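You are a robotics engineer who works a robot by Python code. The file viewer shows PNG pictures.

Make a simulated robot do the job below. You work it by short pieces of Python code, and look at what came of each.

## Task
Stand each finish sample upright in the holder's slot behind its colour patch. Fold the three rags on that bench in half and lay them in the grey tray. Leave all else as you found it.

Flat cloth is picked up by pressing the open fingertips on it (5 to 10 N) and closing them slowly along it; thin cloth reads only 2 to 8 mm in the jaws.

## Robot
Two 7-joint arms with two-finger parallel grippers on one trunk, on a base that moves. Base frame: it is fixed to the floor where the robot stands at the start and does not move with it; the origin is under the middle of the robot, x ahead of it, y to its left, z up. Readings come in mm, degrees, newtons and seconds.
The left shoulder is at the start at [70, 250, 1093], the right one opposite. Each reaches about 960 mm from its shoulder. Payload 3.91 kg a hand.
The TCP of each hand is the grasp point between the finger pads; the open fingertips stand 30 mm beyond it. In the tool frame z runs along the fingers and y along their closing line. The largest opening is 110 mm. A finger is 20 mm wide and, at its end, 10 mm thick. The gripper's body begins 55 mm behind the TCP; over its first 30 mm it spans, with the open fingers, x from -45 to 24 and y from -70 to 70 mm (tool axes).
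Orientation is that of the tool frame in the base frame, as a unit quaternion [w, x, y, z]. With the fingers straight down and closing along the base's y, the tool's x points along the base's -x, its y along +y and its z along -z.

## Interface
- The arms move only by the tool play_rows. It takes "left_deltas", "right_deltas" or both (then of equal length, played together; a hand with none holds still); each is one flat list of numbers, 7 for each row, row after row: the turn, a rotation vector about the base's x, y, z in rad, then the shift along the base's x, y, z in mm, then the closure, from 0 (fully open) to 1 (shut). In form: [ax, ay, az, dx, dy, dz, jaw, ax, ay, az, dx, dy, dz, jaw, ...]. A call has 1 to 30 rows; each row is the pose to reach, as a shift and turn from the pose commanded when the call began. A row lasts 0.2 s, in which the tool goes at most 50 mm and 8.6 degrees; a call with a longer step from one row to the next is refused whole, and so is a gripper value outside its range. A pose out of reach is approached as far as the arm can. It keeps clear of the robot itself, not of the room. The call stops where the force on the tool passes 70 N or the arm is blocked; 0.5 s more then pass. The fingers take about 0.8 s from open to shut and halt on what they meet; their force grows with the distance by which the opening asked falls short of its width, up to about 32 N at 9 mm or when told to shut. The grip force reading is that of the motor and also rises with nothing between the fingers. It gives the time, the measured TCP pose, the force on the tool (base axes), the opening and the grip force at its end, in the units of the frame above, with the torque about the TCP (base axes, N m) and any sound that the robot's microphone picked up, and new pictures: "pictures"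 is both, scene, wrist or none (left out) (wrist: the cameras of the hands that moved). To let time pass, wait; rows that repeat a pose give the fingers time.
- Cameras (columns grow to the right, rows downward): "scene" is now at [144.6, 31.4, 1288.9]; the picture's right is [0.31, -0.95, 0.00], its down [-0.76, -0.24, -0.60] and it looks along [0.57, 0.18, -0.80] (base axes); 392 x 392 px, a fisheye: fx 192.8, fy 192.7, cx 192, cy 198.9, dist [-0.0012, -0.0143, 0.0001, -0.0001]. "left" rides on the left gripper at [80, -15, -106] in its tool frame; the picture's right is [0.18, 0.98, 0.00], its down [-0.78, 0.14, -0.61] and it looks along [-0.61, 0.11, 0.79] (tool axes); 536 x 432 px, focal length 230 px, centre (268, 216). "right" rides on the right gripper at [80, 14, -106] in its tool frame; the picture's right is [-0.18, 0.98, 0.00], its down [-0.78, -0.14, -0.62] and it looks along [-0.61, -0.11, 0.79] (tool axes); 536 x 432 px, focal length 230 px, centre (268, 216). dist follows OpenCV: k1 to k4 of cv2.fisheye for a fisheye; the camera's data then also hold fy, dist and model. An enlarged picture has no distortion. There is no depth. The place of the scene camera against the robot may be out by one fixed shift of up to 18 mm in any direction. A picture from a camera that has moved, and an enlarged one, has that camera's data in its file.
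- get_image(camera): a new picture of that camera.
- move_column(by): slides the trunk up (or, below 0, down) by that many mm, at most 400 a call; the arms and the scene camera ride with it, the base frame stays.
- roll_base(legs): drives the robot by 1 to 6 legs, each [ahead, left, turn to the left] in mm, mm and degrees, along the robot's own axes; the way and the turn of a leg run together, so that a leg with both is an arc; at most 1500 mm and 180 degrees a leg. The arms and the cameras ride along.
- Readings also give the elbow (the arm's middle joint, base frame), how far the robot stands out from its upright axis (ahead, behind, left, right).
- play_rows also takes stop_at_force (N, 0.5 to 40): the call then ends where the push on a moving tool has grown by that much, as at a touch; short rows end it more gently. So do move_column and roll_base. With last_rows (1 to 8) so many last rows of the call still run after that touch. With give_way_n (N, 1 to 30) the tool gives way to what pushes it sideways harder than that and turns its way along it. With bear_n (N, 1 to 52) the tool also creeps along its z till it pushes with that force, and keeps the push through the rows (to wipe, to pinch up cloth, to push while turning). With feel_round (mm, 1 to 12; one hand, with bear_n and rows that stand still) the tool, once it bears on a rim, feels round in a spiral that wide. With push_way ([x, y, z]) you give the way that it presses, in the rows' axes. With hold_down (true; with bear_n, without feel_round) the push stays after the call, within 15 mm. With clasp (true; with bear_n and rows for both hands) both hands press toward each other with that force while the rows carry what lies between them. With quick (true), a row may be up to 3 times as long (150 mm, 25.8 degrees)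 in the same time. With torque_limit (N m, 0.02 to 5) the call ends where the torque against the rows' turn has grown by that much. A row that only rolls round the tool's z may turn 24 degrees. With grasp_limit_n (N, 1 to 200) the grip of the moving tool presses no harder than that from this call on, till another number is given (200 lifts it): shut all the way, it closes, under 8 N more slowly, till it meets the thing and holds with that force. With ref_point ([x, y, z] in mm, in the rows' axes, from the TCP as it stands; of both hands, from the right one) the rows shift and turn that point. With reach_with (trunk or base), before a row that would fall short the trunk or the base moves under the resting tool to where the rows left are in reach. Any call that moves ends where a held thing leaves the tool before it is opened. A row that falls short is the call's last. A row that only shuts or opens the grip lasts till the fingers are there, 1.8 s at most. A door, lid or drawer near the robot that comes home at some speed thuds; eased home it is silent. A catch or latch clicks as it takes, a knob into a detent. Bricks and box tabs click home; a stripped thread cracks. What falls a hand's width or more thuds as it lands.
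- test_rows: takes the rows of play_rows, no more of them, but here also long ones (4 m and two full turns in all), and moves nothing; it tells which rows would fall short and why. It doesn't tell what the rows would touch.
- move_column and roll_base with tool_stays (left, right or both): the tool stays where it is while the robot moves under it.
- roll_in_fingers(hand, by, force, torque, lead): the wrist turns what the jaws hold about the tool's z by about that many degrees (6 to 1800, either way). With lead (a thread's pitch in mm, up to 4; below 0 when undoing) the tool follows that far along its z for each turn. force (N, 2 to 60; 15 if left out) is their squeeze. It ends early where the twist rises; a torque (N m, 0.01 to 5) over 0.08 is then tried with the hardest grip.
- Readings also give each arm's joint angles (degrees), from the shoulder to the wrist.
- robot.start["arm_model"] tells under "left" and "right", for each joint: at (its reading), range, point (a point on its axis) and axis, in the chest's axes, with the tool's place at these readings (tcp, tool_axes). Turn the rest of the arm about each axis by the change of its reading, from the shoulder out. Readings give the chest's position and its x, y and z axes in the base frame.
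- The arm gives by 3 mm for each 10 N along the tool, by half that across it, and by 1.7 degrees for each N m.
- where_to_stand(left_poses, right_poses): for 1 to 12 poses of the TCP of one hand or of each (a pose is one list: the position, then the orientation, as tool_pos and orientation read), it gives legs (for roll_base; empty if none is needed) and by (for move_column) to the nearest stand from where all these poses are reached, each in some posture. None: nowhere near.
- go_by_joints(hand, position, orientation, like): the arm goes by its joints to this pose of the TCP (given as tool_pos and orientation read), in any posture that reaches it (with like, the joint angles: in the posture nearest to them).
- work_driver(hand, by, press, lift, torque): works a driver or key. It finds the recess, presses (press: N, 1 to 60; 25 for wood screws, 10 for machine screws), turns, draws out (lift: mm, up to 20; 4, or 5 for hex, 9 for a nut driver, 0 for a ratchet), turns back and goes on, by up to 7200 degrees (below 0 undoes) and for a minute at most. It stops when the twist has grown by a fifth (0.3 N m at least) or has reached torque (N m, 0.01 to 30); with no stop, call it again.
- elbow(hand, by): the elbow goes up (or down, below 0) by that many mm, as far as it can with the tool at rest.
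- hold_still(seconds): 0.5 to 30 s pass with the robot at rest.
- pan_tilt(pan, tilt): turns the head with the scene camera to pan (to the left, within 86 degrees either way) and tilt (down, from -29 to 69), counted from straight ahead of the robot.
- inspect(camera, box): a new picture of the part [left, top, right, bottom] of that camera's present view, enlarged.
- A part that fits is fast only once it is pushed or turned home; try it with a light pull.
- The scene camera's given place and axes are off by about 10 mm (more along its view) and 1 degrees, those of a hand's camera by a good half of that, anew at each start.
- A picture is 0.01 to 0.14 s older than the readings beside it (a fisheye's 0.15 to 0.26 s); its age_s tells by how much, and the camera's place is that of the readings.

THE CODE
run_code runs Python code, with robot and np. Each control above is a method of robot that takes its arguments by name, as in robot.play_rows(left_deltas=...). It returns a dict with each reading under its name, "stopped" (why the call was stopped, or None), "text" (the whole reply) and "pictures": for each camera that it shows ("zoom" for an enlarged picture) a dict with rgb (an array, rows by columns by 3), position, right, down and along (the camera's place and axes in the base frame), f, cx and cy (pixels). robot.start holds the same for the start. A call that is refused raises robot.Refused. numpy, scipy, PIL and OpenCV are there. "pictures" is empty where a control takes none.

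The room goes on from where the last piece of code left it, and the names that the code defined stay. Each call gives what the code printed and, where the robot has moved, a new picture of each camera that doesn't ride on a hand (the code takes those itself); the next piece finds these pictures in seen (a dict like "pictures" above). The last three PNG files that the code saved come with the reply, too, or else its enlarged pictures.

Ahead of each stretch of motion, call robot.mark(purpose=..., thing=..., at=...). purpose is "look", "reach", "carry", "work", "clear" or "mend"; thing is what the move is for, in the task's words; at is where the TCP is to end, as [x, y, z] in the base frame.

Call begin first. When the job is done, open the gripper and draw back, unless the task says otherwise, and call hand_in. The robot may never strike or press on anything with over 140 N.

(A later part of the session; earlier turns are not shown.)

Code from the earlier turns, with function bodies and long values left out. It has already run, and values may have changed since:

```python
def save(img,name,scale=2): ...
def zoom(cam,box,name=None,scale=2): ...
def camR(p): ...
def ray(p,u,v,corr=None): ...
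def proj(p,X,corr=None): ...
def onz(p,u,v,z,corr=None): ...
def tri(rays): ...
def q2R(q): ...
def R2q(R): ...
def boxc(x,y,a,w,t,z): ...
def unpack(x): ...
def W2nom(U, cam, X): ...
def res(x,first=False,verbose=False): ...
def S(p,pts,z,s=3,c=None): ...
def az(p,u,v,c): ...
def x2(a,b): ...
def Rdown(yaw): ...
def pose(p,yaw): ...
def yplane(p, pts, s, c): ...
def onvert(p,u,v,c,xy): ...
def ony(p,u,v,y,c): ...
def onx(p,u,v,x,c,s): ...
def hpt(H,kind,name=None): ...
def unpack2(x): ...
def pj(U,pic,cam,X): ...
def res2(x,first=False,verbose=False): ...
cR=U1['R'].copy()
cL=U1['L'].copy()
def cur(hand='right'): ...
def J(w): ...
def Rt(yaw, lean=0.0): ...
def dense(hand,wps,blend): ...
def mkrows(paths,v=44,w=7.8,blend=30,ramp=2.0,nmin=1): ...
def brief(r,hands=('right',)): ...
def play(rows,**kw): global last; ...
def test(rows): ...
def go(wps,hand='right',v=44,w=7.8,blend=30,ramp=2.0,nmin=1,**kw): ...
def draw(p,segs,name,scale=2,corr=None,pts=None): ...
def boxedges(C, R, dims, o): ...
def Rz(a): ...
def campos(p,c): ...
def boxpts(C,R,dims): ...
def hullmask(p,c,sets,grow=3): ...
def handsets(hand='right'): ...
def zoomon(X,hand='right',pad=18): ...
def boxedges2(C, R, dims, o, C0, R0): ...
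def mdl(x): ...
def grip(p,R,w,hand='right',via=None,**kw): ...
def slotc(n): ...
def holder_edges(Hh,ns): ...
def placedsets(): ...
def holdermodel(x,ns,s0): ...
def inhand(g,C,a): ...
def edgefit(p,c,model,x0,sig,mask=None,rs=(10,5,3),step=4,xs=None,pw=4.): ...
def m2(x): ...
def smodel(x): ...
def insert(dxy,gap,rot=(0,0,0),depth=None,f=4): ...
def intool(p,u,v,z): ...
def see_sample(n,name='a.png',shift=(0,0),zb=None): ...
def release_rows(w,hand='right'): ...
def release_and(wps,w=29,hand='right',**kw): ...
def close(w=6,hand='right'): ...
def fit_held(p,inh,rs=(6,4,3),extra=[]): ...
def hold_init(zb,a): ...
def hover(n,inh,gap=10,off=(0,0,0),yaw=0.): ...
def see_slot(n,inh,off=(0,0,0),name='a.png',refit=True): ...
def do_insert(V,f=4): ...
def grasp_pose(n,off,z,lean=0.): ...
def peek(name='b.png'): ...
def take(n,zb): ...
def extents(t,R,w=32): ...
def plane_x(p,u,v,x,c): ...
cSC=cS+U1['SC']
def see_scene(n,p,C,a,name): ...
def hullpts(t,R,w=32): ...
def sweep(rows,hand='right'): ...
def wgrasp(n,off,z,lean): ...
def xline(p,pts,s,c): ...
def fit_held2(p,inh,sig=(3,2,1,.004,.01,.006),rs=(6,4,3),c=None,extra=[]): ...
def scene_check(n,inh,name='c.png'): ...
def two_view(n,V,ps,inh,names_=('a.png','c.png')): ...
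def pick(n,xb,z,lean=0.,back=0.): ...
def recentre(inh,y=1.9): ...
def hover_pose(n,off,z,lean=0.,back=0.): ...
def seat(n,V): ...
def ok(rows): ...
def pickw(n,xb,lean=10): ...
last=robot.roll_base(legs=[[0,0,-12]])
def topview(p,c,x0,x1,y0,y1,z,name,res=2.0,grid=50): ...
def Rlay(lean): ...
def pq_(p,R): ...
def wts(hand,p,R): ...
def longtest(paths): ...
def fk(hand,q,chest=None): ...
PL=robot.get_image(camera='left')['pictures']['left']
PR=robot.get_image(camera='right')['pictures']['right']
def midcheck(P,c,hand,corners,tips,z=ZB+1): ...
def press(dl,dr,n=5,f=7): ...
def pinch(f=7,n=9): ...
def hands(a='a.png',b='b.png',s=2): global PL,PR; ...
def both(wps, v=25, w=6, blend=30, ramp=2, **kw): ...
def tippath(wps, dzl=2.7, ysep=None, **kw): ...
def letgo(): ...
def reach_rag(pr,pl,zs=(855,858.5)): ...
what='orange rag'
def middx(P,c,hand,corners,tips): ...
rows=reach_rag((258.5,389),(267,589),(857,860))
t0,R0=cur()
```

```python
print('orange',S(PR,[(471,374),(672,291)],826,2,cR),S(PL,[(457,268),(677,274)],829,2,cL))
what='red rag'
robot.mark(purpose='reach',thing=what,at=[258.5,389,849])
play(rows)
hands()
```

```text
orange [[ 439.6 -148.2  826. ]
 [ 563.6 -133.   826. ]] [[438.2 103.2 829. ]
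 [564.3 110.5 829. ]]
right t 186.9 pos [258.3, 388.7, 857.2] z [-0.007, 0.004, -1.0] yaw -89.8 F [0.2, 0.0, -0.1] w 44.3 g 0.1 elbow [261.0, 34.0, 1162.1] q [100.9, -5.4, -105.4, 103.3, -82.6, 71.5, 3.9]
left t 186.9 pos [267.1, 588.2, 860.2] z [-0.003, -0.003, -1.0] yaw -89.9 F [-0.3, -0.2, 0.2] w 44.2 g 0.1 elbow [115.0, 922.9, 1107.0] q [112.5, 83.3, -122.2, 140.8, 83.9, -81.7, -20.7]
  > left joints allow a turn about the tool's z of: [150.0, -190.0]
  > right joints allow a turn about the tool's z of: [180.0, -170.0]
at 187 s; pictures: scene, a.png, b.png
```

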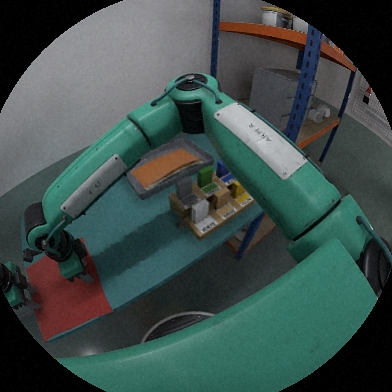

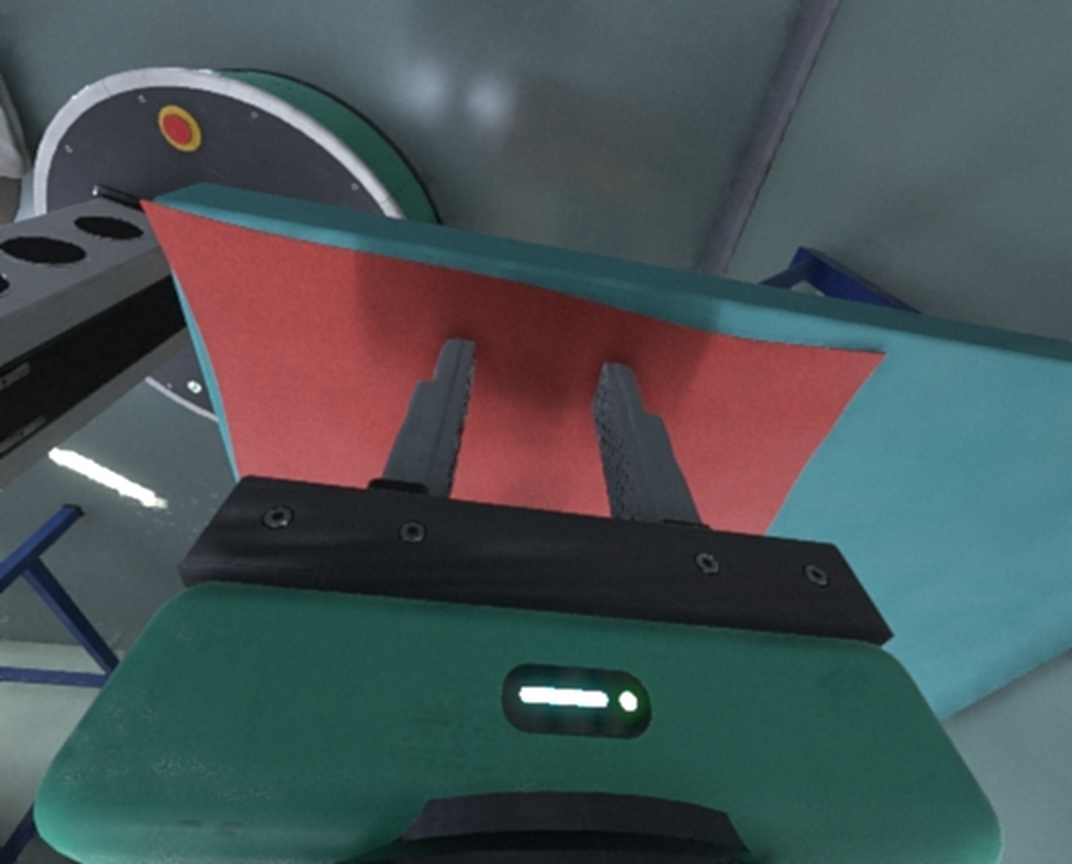

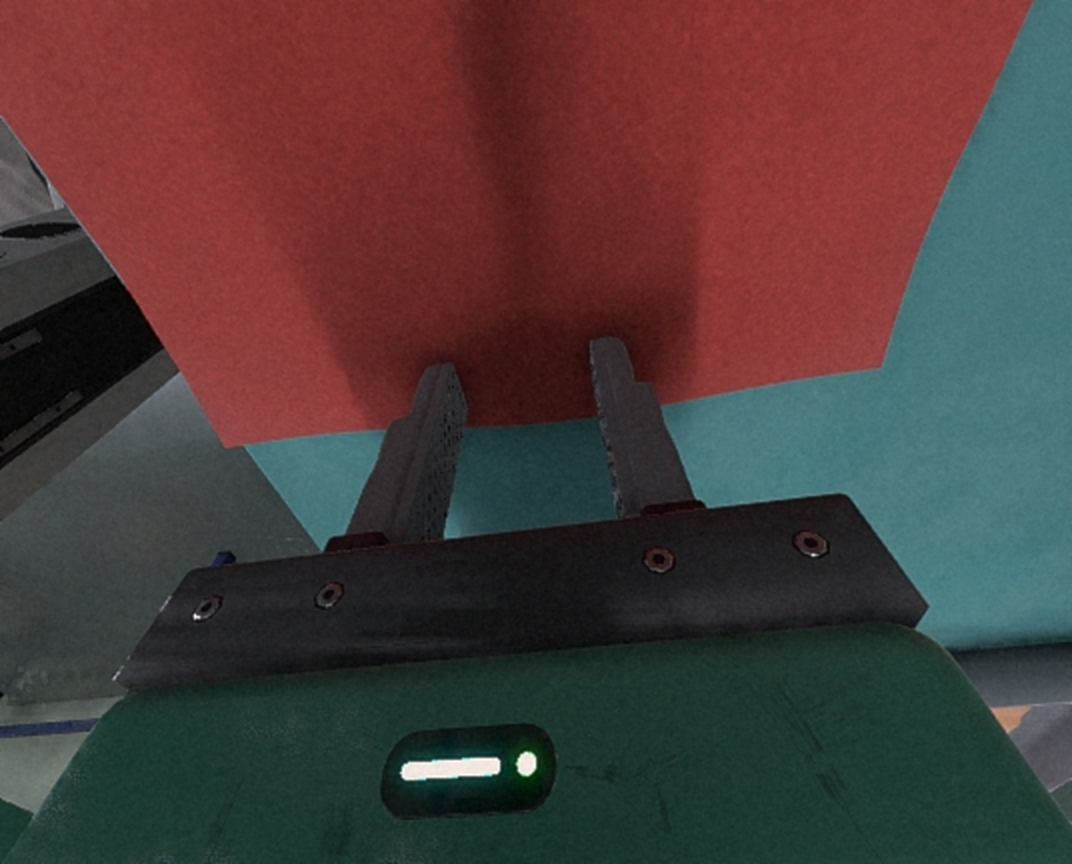

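```python
dl,gl=middx(PL,cL,'left',[(139,199),(886,353)],[(474,342),(609,364)])
dr,gr_=middx(PR,cR,'right',[(224,448),(882,366)],[(451,363),(591,340)])
assert abs(dl)<8 and abs(dr)<8
robot.mark(purpose='work',thing=what,at=[258,389,849])
press((dl-.7,0,-3),(dr+.7,0,-3),6)
assert 5<last['left_force'][2]<11 and 5<last['right_force'][2]<11
pinch()
hands('a.png','b.png',1)
rows=both([((3,0,40),None),((55,-20,168),None)],v=20); ok(rows)
```

```text
left cloth z 821.75 corner mid [265.9 617.6] jaw mid [266.4 596.5] dx -0.4
right cloth z 818.5 corner mid [257.3 368.5] jaw mid [259.5 397.8] dx -2.2
left t 188.2 pos [265.9, 589.0, 851.7] z [0.003, 0.0, -1.0] yaw -89.8 F [-1.2, 1.2, 8.7] w 44.2 g 0.0 elbow [116.2, 921.9, 1105.9] q [111.2, 83.2, -122.8, 140.7, 82.1, -80.6, -20.4]
right t 188.2 pos [257.3, 389.0, 849.3] z [-0.007, 0.001, -1.0] yaw -89.8 F [0.2, -0.6, 8.1] w 44.3 g 0.0 elbow [262.0, 36.1, 1157.1] q [100.2, -5.6, -106.1, 103.1, -83.3, 71.0, 4.1]
  > left joints allow a turn about the tool's z of: [150.0, -190.0]
  > right joints allow a turn about the tool's z of: [170.0, -170.0]
left t 193.3 pos [266.0, 588.9, 851.8] z [0.001, -0.007, -1.0] yaw -90.0 F [0.7, -1.6, 5.1] w 2.1 g 31.7 elbow [114.1, 922.8, 1105.0] q [110.8, 83.5, -122.2, 140.7, 82.4, -80.5, -20.9]
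right t 193.3 pos [257.5, 389.8, 849.0] z [-0.008, -0.0, -1.0] yaw -89.8 F [0.6, 1.0, 9.0] w 2.2 g 29.3 elbow [261.8, 36.9, 1156.9] q [100.2, -5.8, -106.0, 103.0, -83.2, 71.2, 4.0]
  > left joints allow a turn about the tool's z of: [150.0, -190.0]
  > right joints allow a turn about the tool's z of: [170.0, -170.0]
every row is in reach
at 193 s; pictures: scene, a.png, b.png
```

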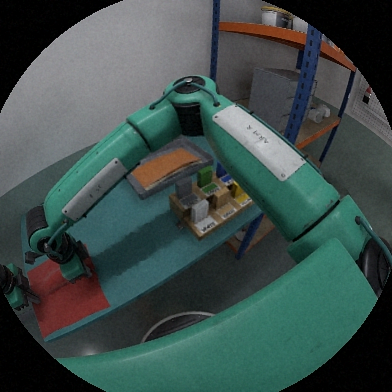

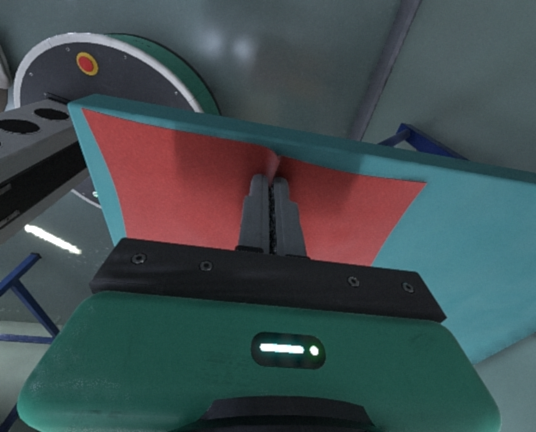

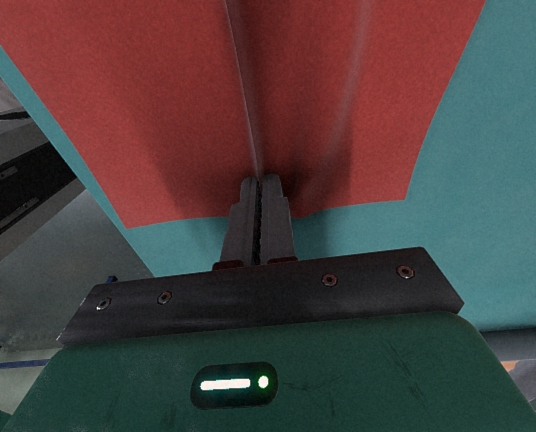

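```python
robot.mark(purpose='work',thing=what,at=[312,370,1017])
play(rows)
hands('a.png','b.png',2)
Zc=zoom('scene',[0,170,130,300],'c.png',3)
rows=tippath([(470,150,994,8),(573,-120,994,14),(575,-120,981,14)],v=34,w=5,blend=[0,90,10,0],ramp=3,dzl=3.0); ok(rows)
```

```text
left t 196.0 pos [320.6, 568.9, 1017.5] z [0.001, -0.007, -1.0] yaw -90.0 F [0.2, -1.8, 0.6] w 2.1 g 32.1 elbow [155.0, 898.0, 1160.0] q [125.4, 74.3, -107.7, 129.7, 107.5, -96.4, -23.1]
right t 196.0 pos [313.1, 369.6, 1015.2] z [-0.011, -0.0, -1.0] yaw -89.9 F [0.3, 1.6, -0.3] w 2.2 g 29.8 elbow [239.9, 5.0, 1229.1] q [110.2, -0.6, -92.9, 94.6, -69.6, 85.5, -8.2]
  > left joints allow a turn about the tool's z of: [150.0, -190.0]
  > right joints allow a turn about the tool's z of: [210.0, -160.0]
every row is in reach
at 197 s; pictures: scene, a.png, b.png, c.png
```

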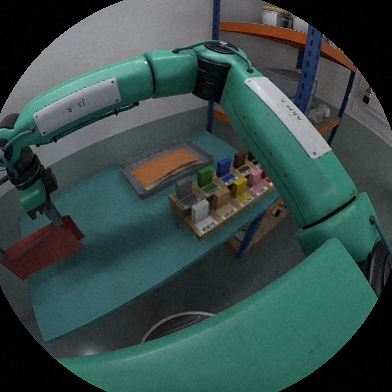

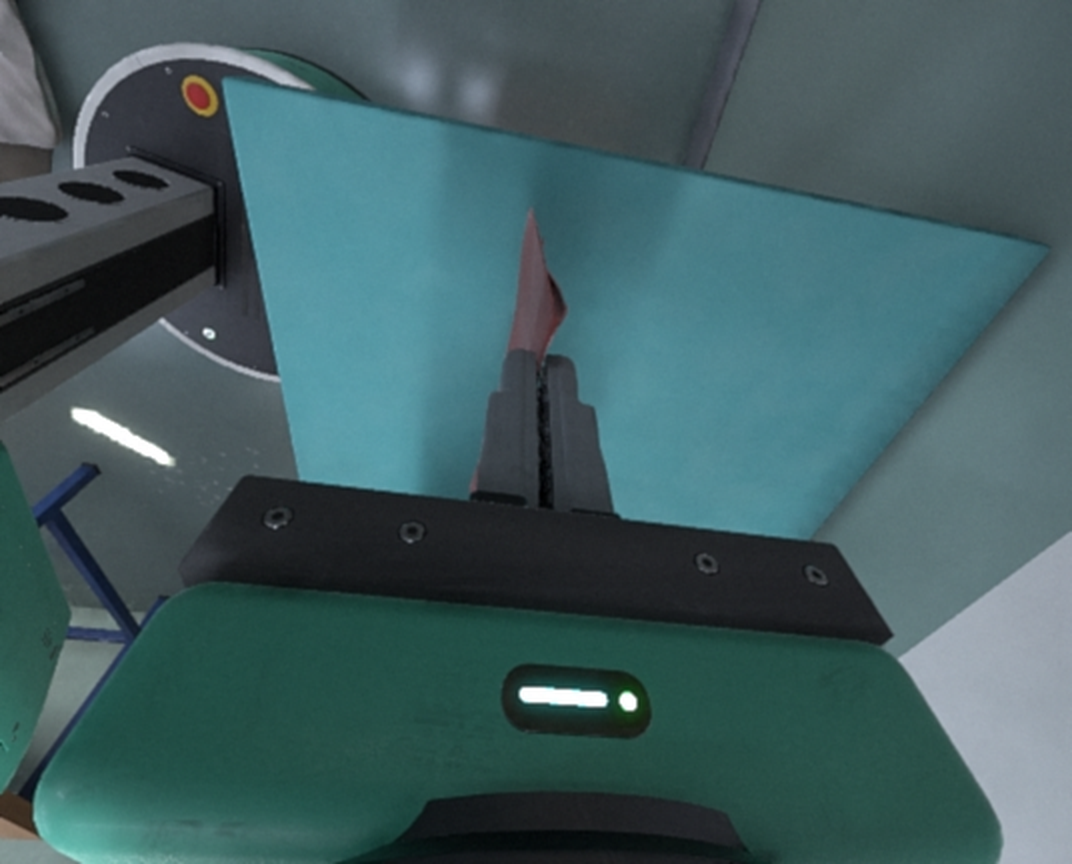

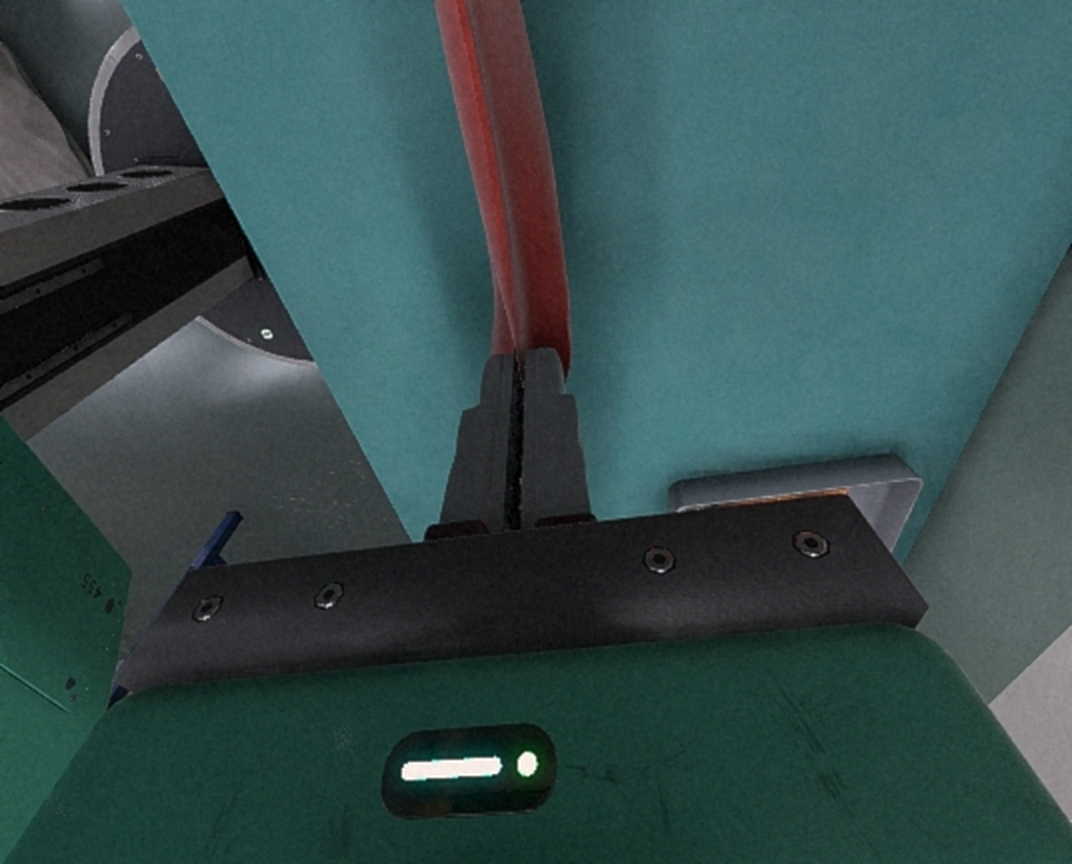

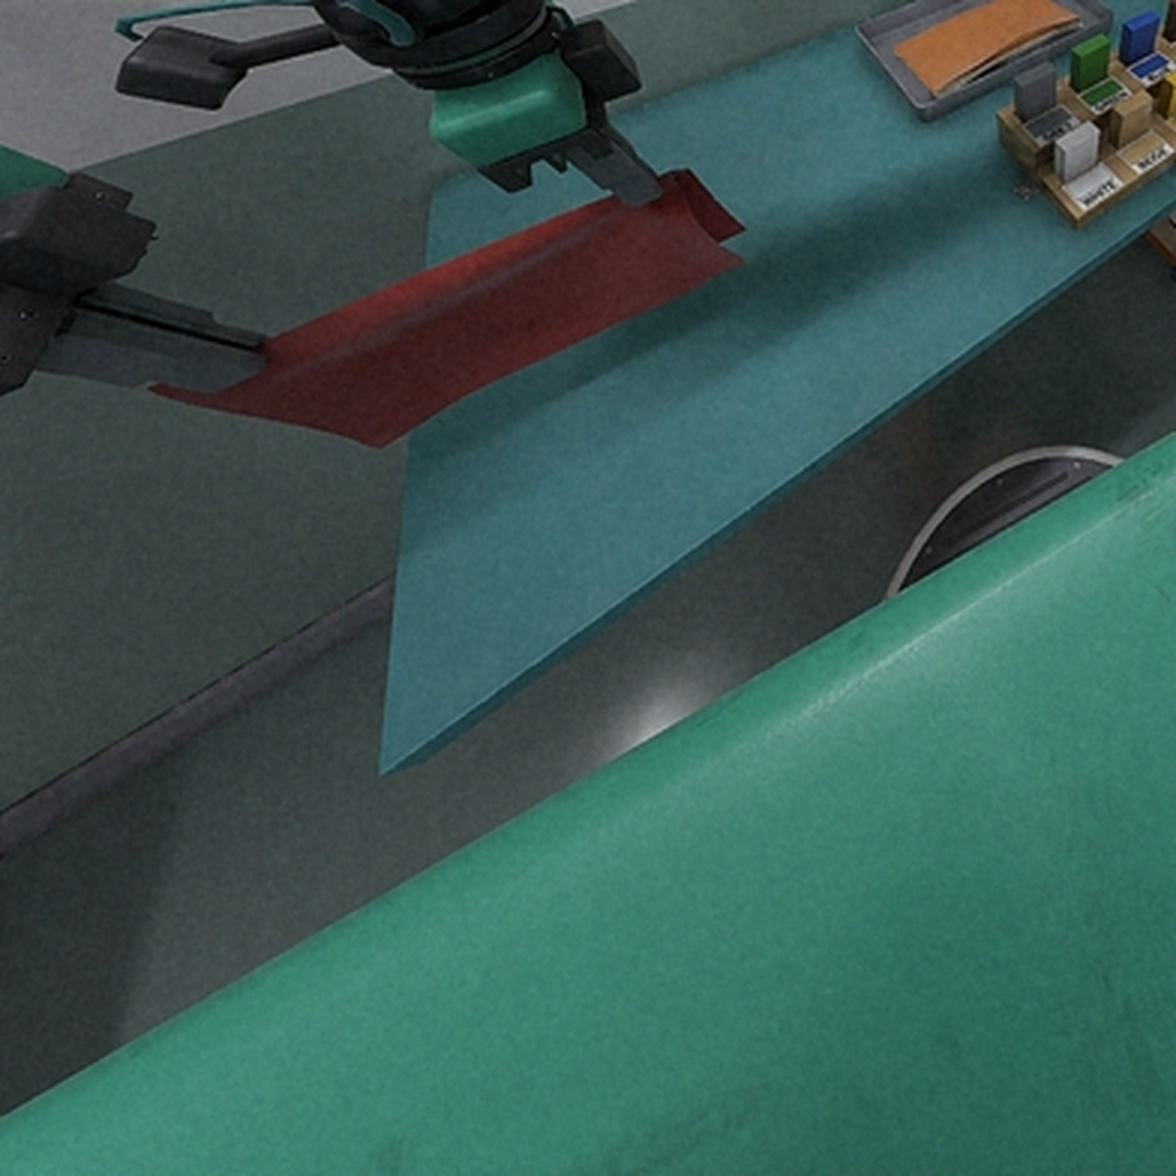

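```python
robot.mark(purpose='carry',thing=what,at=[436,-120,866])
play(rows)
hands()
Zc=zoom('scene',[105,95,215,205],'c.png',3)
```

```text
left t 201.8 pos [567.8, 76.6, 1012.6] z [0.242, 0.003, -0.97] yaw -89.9 F [0.2, -2.0, 0.7] w 2.1 g 31.7 elbow [328.0, 398.1, 1196.9] q [106.1, -7.8, -105.4, 44.7, 100.9, -82.8, -26.8]
right t 201.8 pos [566.3, -121.6, 1008.8] z [0.245, 0.008, -0.969] yaw -89.7 F [0.1, 2.0, -0.4] w 2.2 g 29.3 elbow [155.1, -208.1, 1168.9] q [103.3, 33.2, -98.9, 62.6, -83.4, 79.8, -73.2]
  > left joints allow a turn about the tool's z of: [140.0, -200.0]
  > right joints allow a turn about the tool's z of: [250.0, -90.0]
at 202 s; pictures: scene, a.png, b.png, c.png
```

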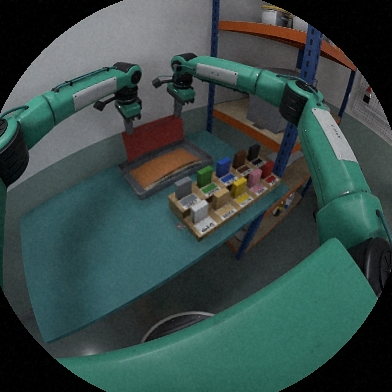

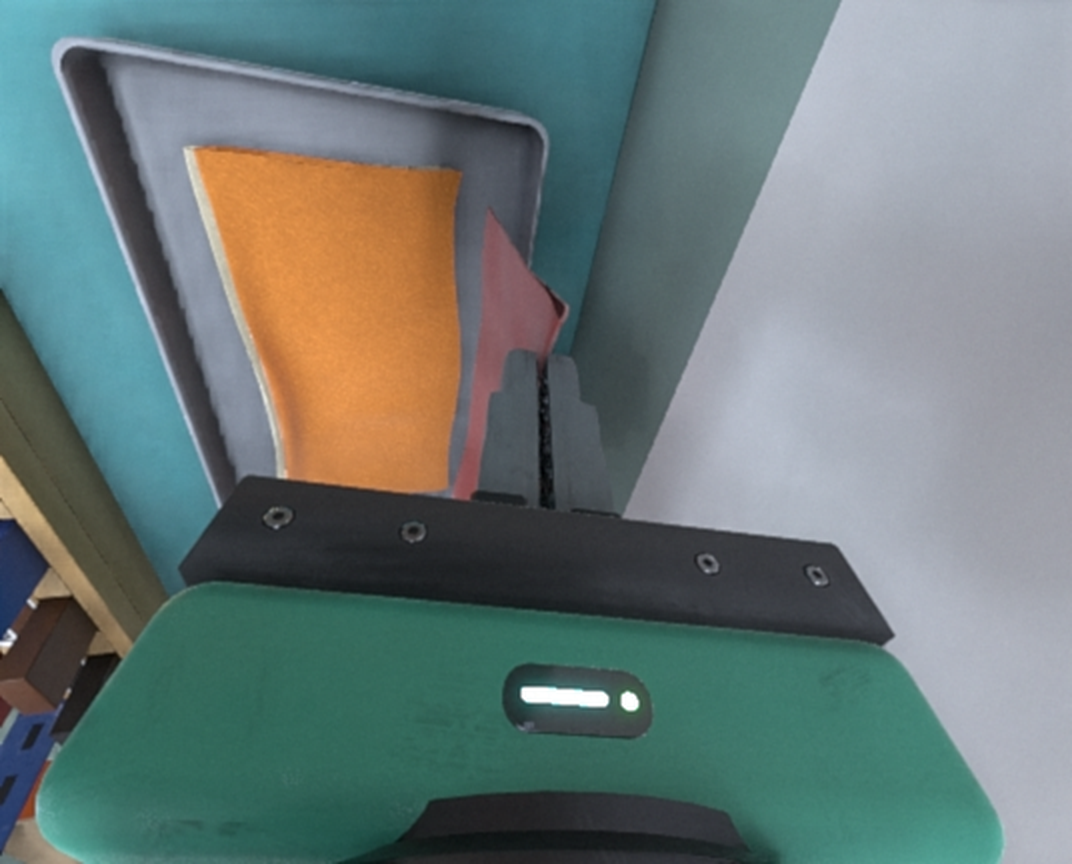

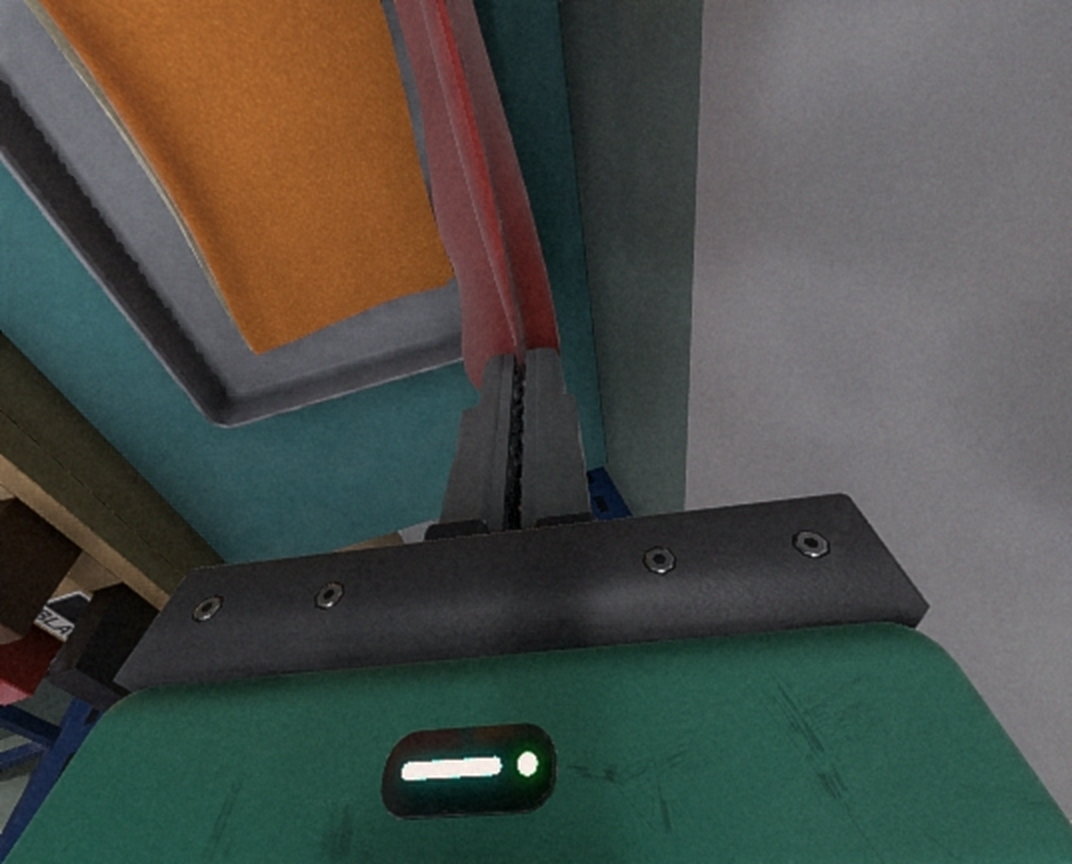

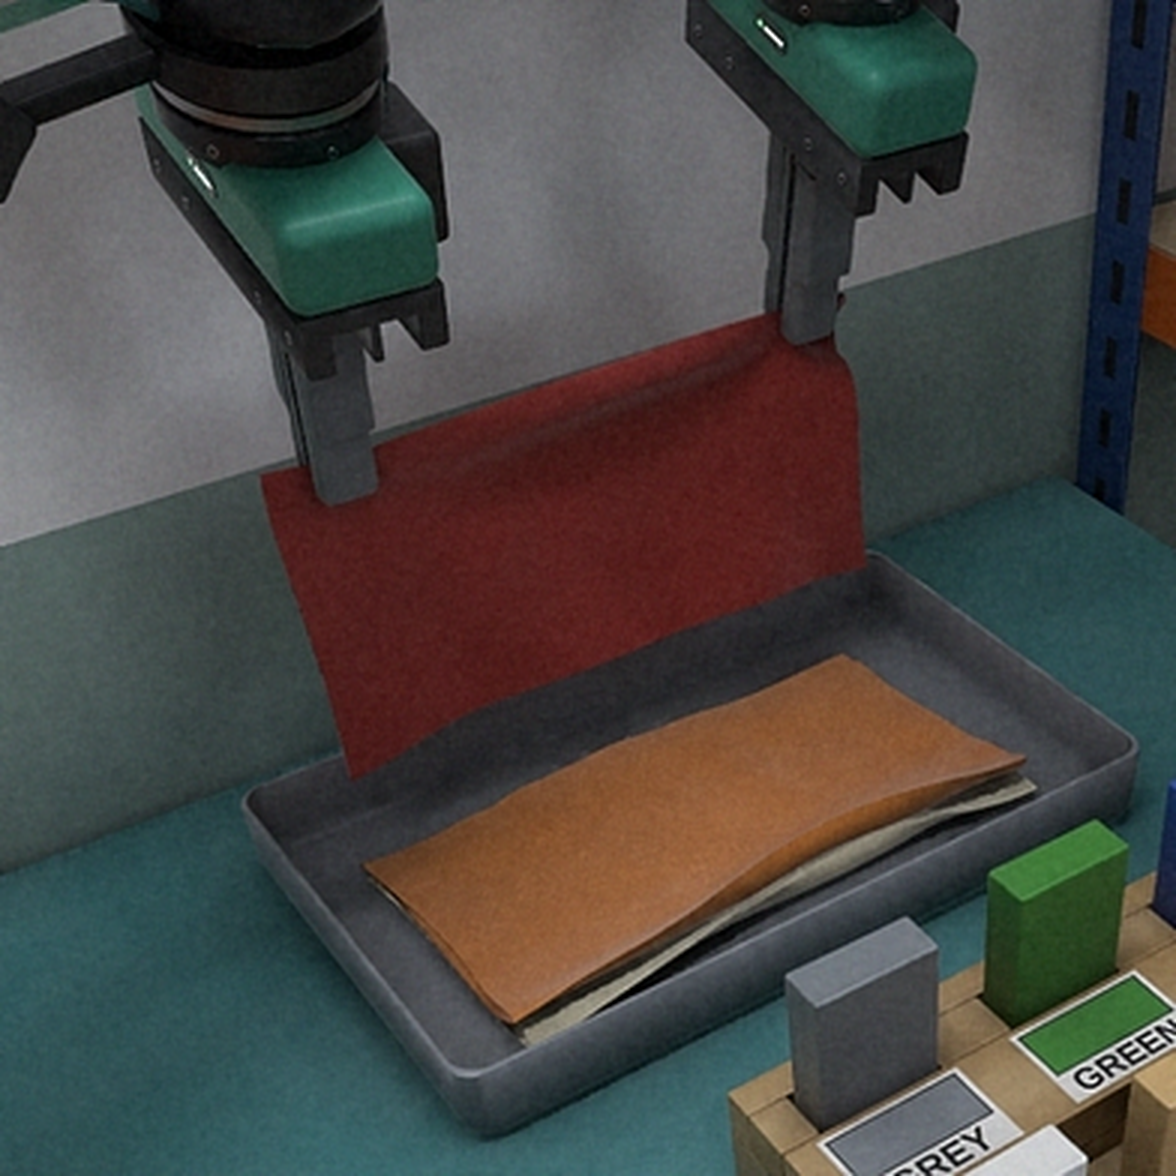

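```python
Zt2=zoom('scene',[130,140,210,200],'c.png',3)
pl=zoom('left',[75,60,255,255],'a.png',2)
pr=zoom('right',[0,0,240,195],'b.png',2)
for x in (435,445,455): print(x,[plane_x(Zc,u/3,v/3,x,cSC).round(0).tolist() for u,v in [(515,1022),(680,915),(830,812),(930,778),(1025,758)]],[plane_x(Zc,u/3,v/3,x,cSC).round(0).tolist() for u,v in [(530,1043),(800,890),(1035,790)]])
print('red corners',plane_x(Zc,351/3,780/3,574,cSC),plane_x(Zc,866/3,568/3,565,cSC))
```

```text
435 [[435.0, 106.0, 829.0], [435.0, 33.0, 844.0], [435.0, -37.0, 860.0], [435.0, -85.0, 855.0], [435.0, -135.0, 843.0]] [[435.0, 103.0, 816.0], [435.0, -20.0, 828.0], [435.0, -142.0, 823.0]]
445 [[445.0, 103.0, 819.0], [445.0, 29.0, 834.0], [445.0, -43.0, 851.0], [445.0, -93.0, 845.0], [445.0, -144.0, 833.0]] [[445.0, 99.0, 805.0], [445.0, -26.0, 818.0], [445.0, -151.0, 812.0]]
455 [[455.0, 100.0, 809.0], [455.0, 24.0, 824.0], [455.0, -49.0, 841.0], [455.0, -100.0, 836.0], [455.0, -152.0, 823.0]] [[455.0, 96.0, 795.0], [455.0, -32.0, 808.0], [455.0, -159.0, 802.0]]
red corners [574.  103.2 852.4] [ 565.  -145.1  864.7]
at 202 s; pictures: c.png, a.png, b.png
```

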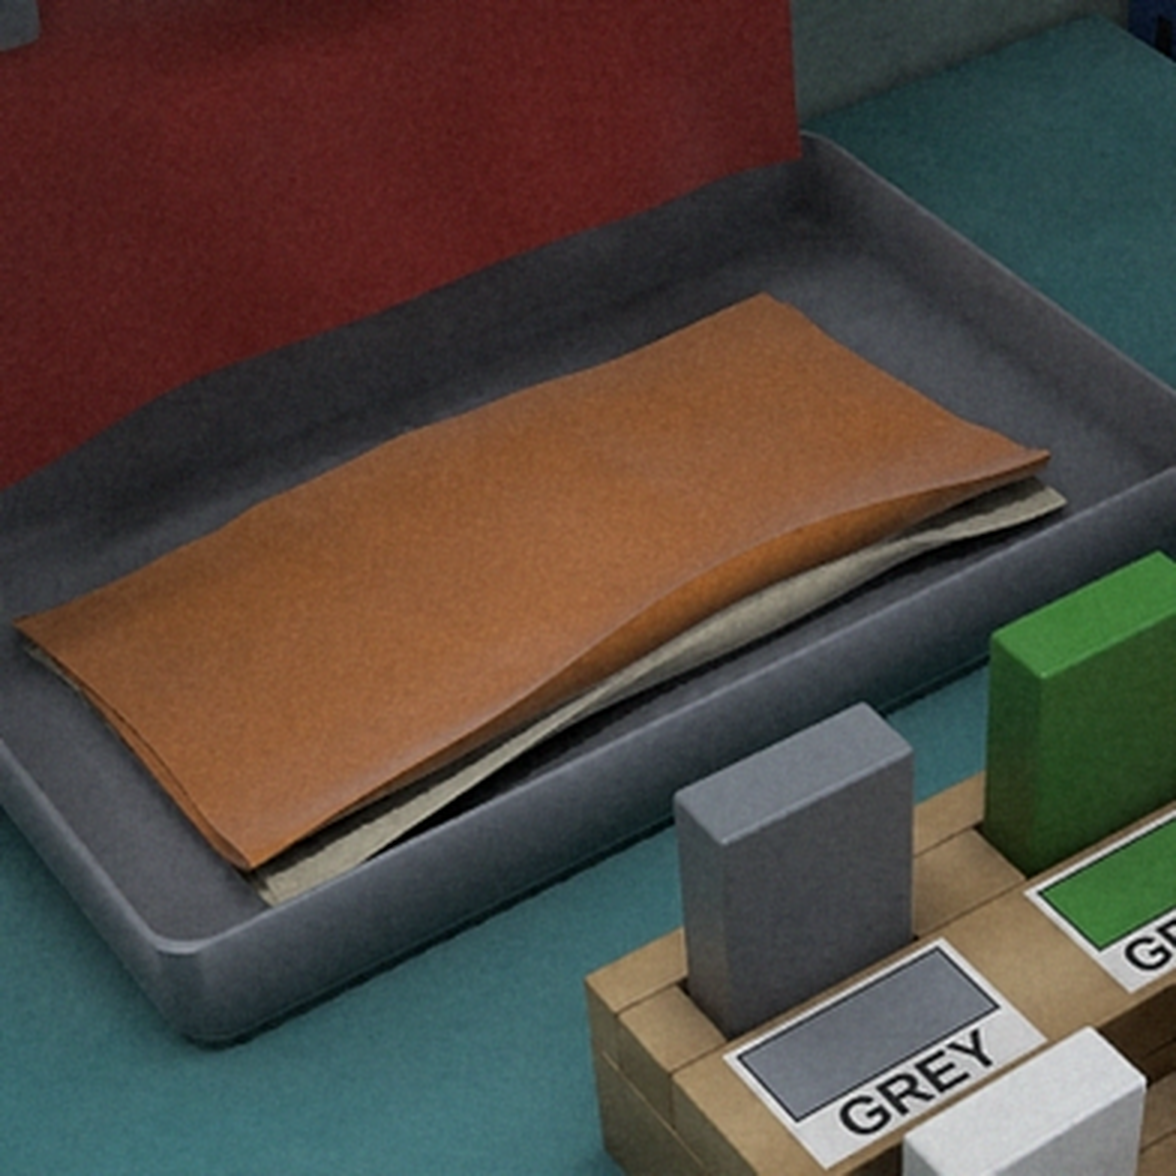

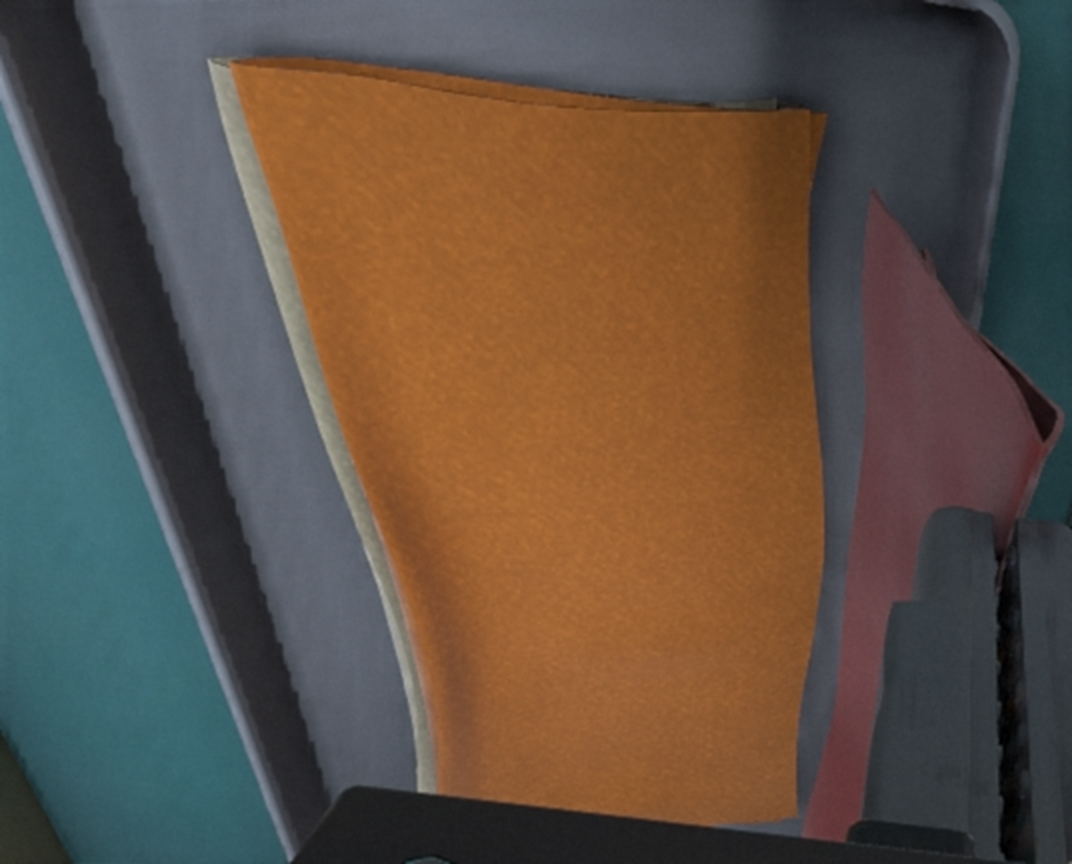

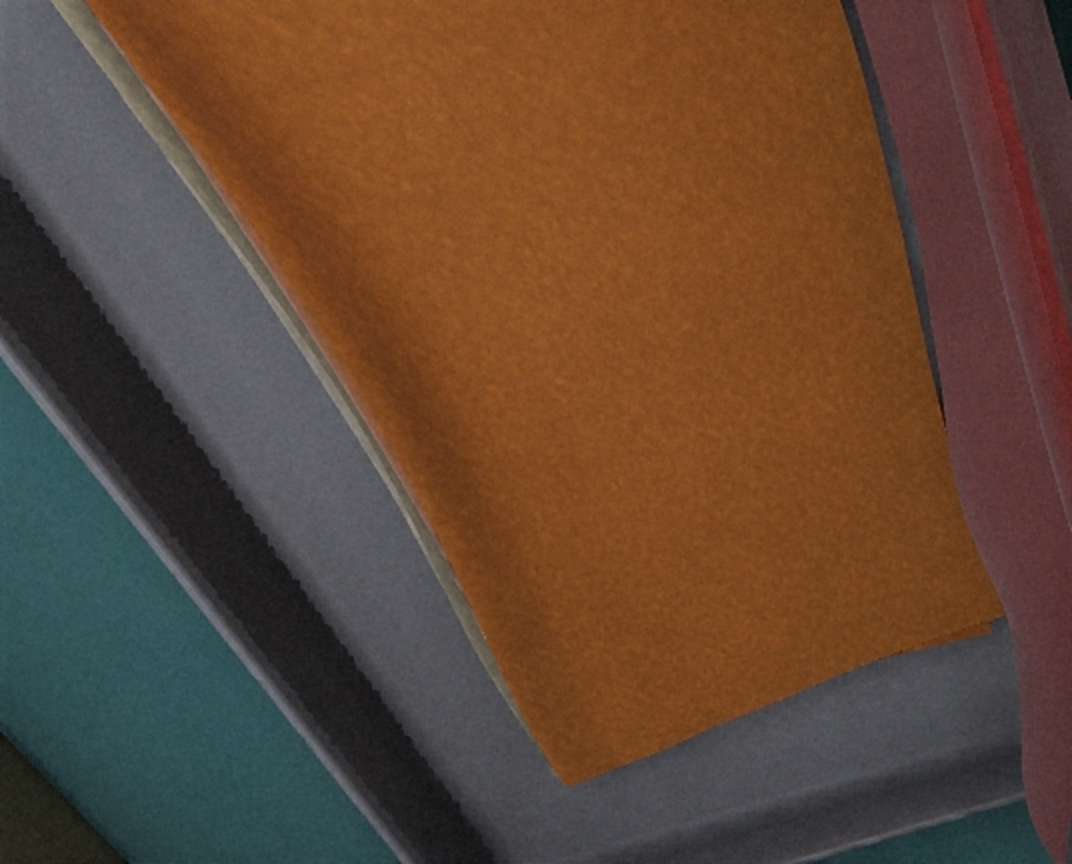

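```python
Xn,e=tri([ray(pl,874/2,190/2,cL),ray(Zc,351/3,780/3,cSC)]); print('near left corner',Xn,e)
for y in (98,103,108): print(y,'near',ony(pl,874/2,190/2,y,cL),'far',ony(pl,926/2,250/2,y,cL),'apex',ony(pl,1060/2,420/2,y,cL))
pl2=zoom('left',[220,90,310,190],'a.png',2)
pr2=zoom('right',[190,60,330,230],'b.png',2)
Zc2=zoom('scene',[150,100,200,150],'c.png',3)
```

```text
near left corner [572.9 101.9 853.4] [1.6, 1.6]
98 near [574.7  98.  842.7] far [578.3  98.  891. ] apex [582.2  98.  976.5]
103 near [570.5 103.  865.7] far [573.7 103.  910. ] apex [577.3 103.  988.3]
108 near [566.2 108.  888.7] far [569.2 108.  928.9] apex [ 572.4  108.  1000. ]
at 202 s; pictures: a.png, b.png, c.png
```

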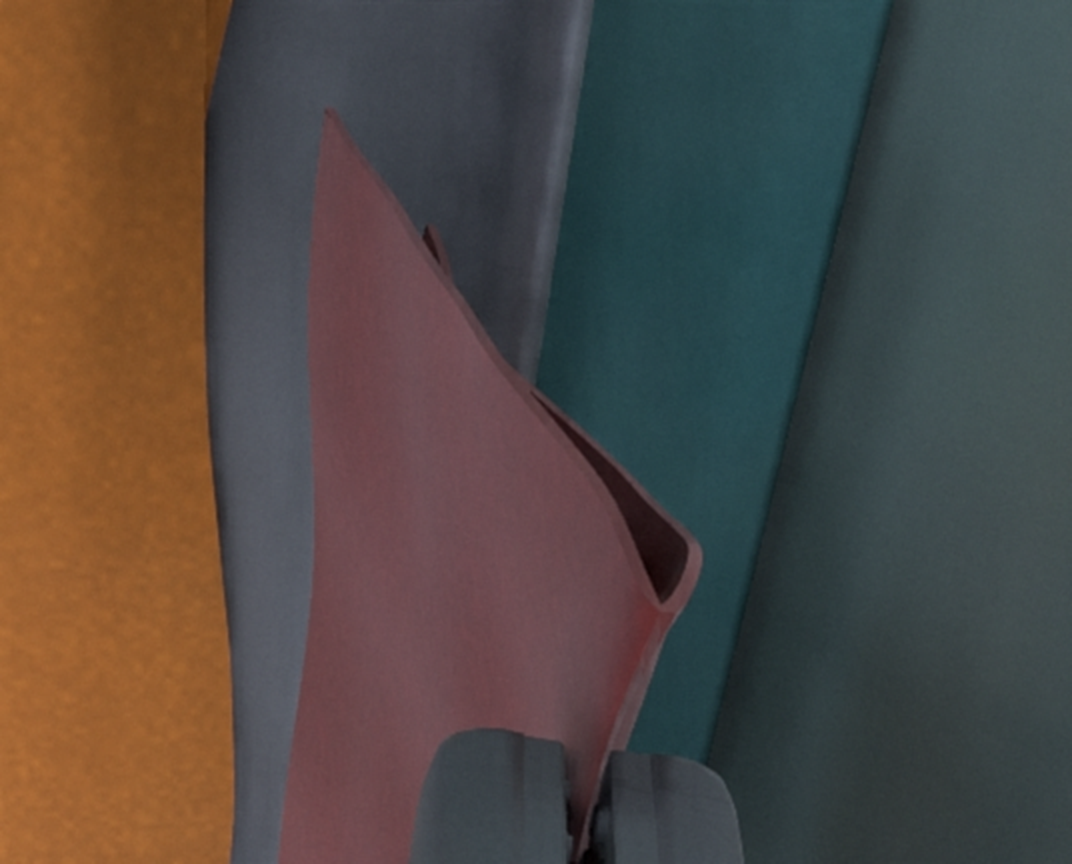

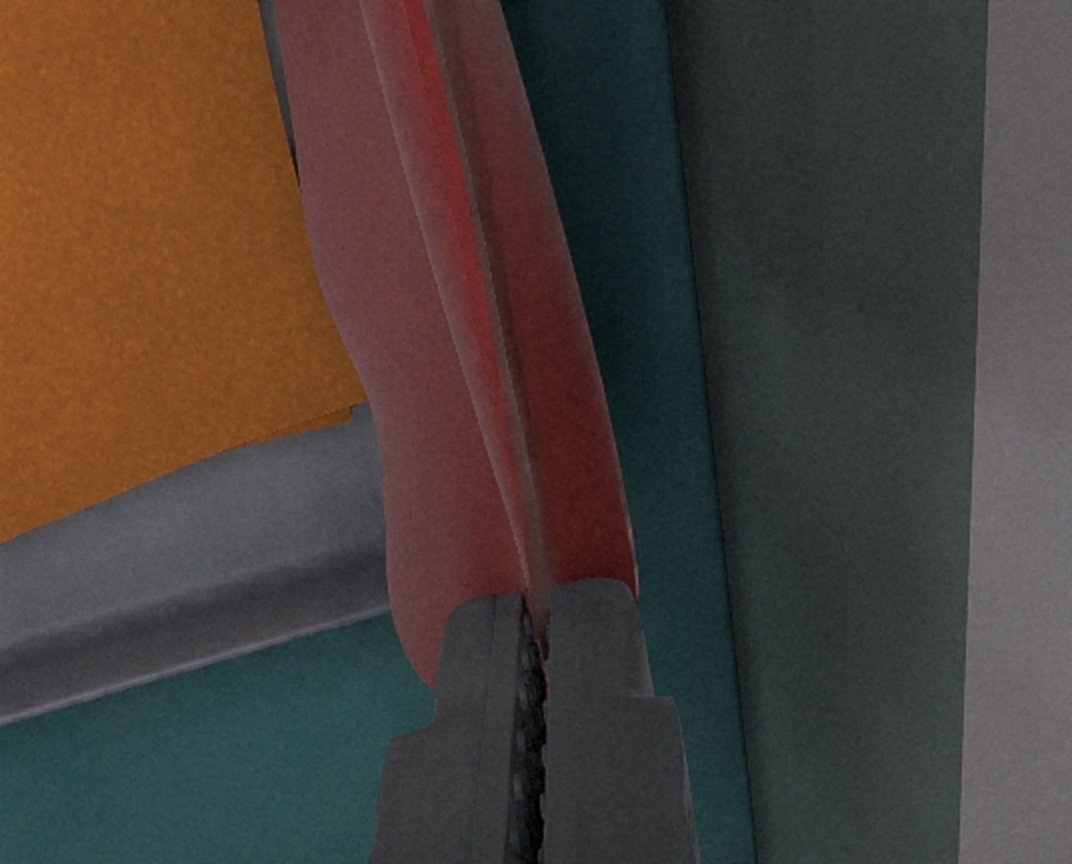

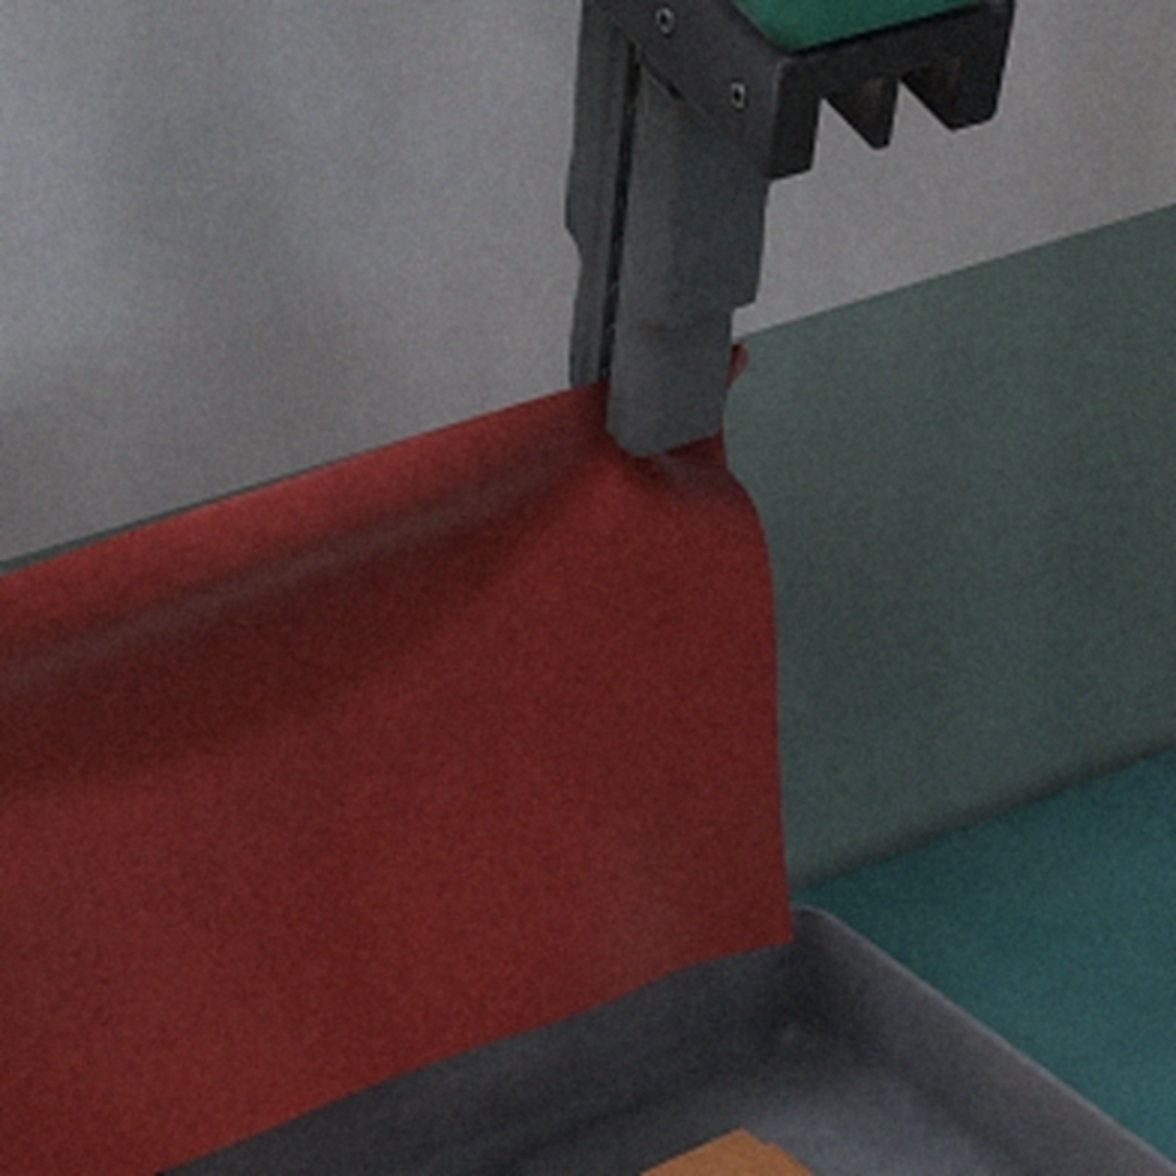

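```python
rows=tippath([(573,-120,954,16),(559,-120,940,19),(504,-120,892,24),(450,-120,842,28)],v=14,w=5,blend=[0,8,20,40,0],ramp=2,dzl=2.0); assert ok(rows)
play(rows)
hands()
```

```text
every row is in reach
left t 206.1 pos [435.8, 78.1, 871.0] z [0.471, 0.0, -0.882] yaw -89.6 F [0.4, -2.6, 0.7] w 2.2 g 32.2 elbow [337.1, 419.0, 1193.0] q [106.1, -4.8, -117.1, 84.1, 80.3, -68.7, 14.9]
right t 206.1 pos [436.1, -119.4, 869.1] z [0.471, -0.003, -0.882] yaw -90.3 F [0.7, 3.1, -0.4] w 2.2 g 29.8 elbow [31.1, -304.9, 1108.9] q [95.4, 56.6, -104.9, 103.4, -108.5, 56.8, -48.0]
  > left joints allow a turn about the tool's z of: [180.0, -160.0]
  > right joints allow a turn about the tool's z of: [220.0, -120.0]
at 206 s; pictures: scene, a.png, b.png
```

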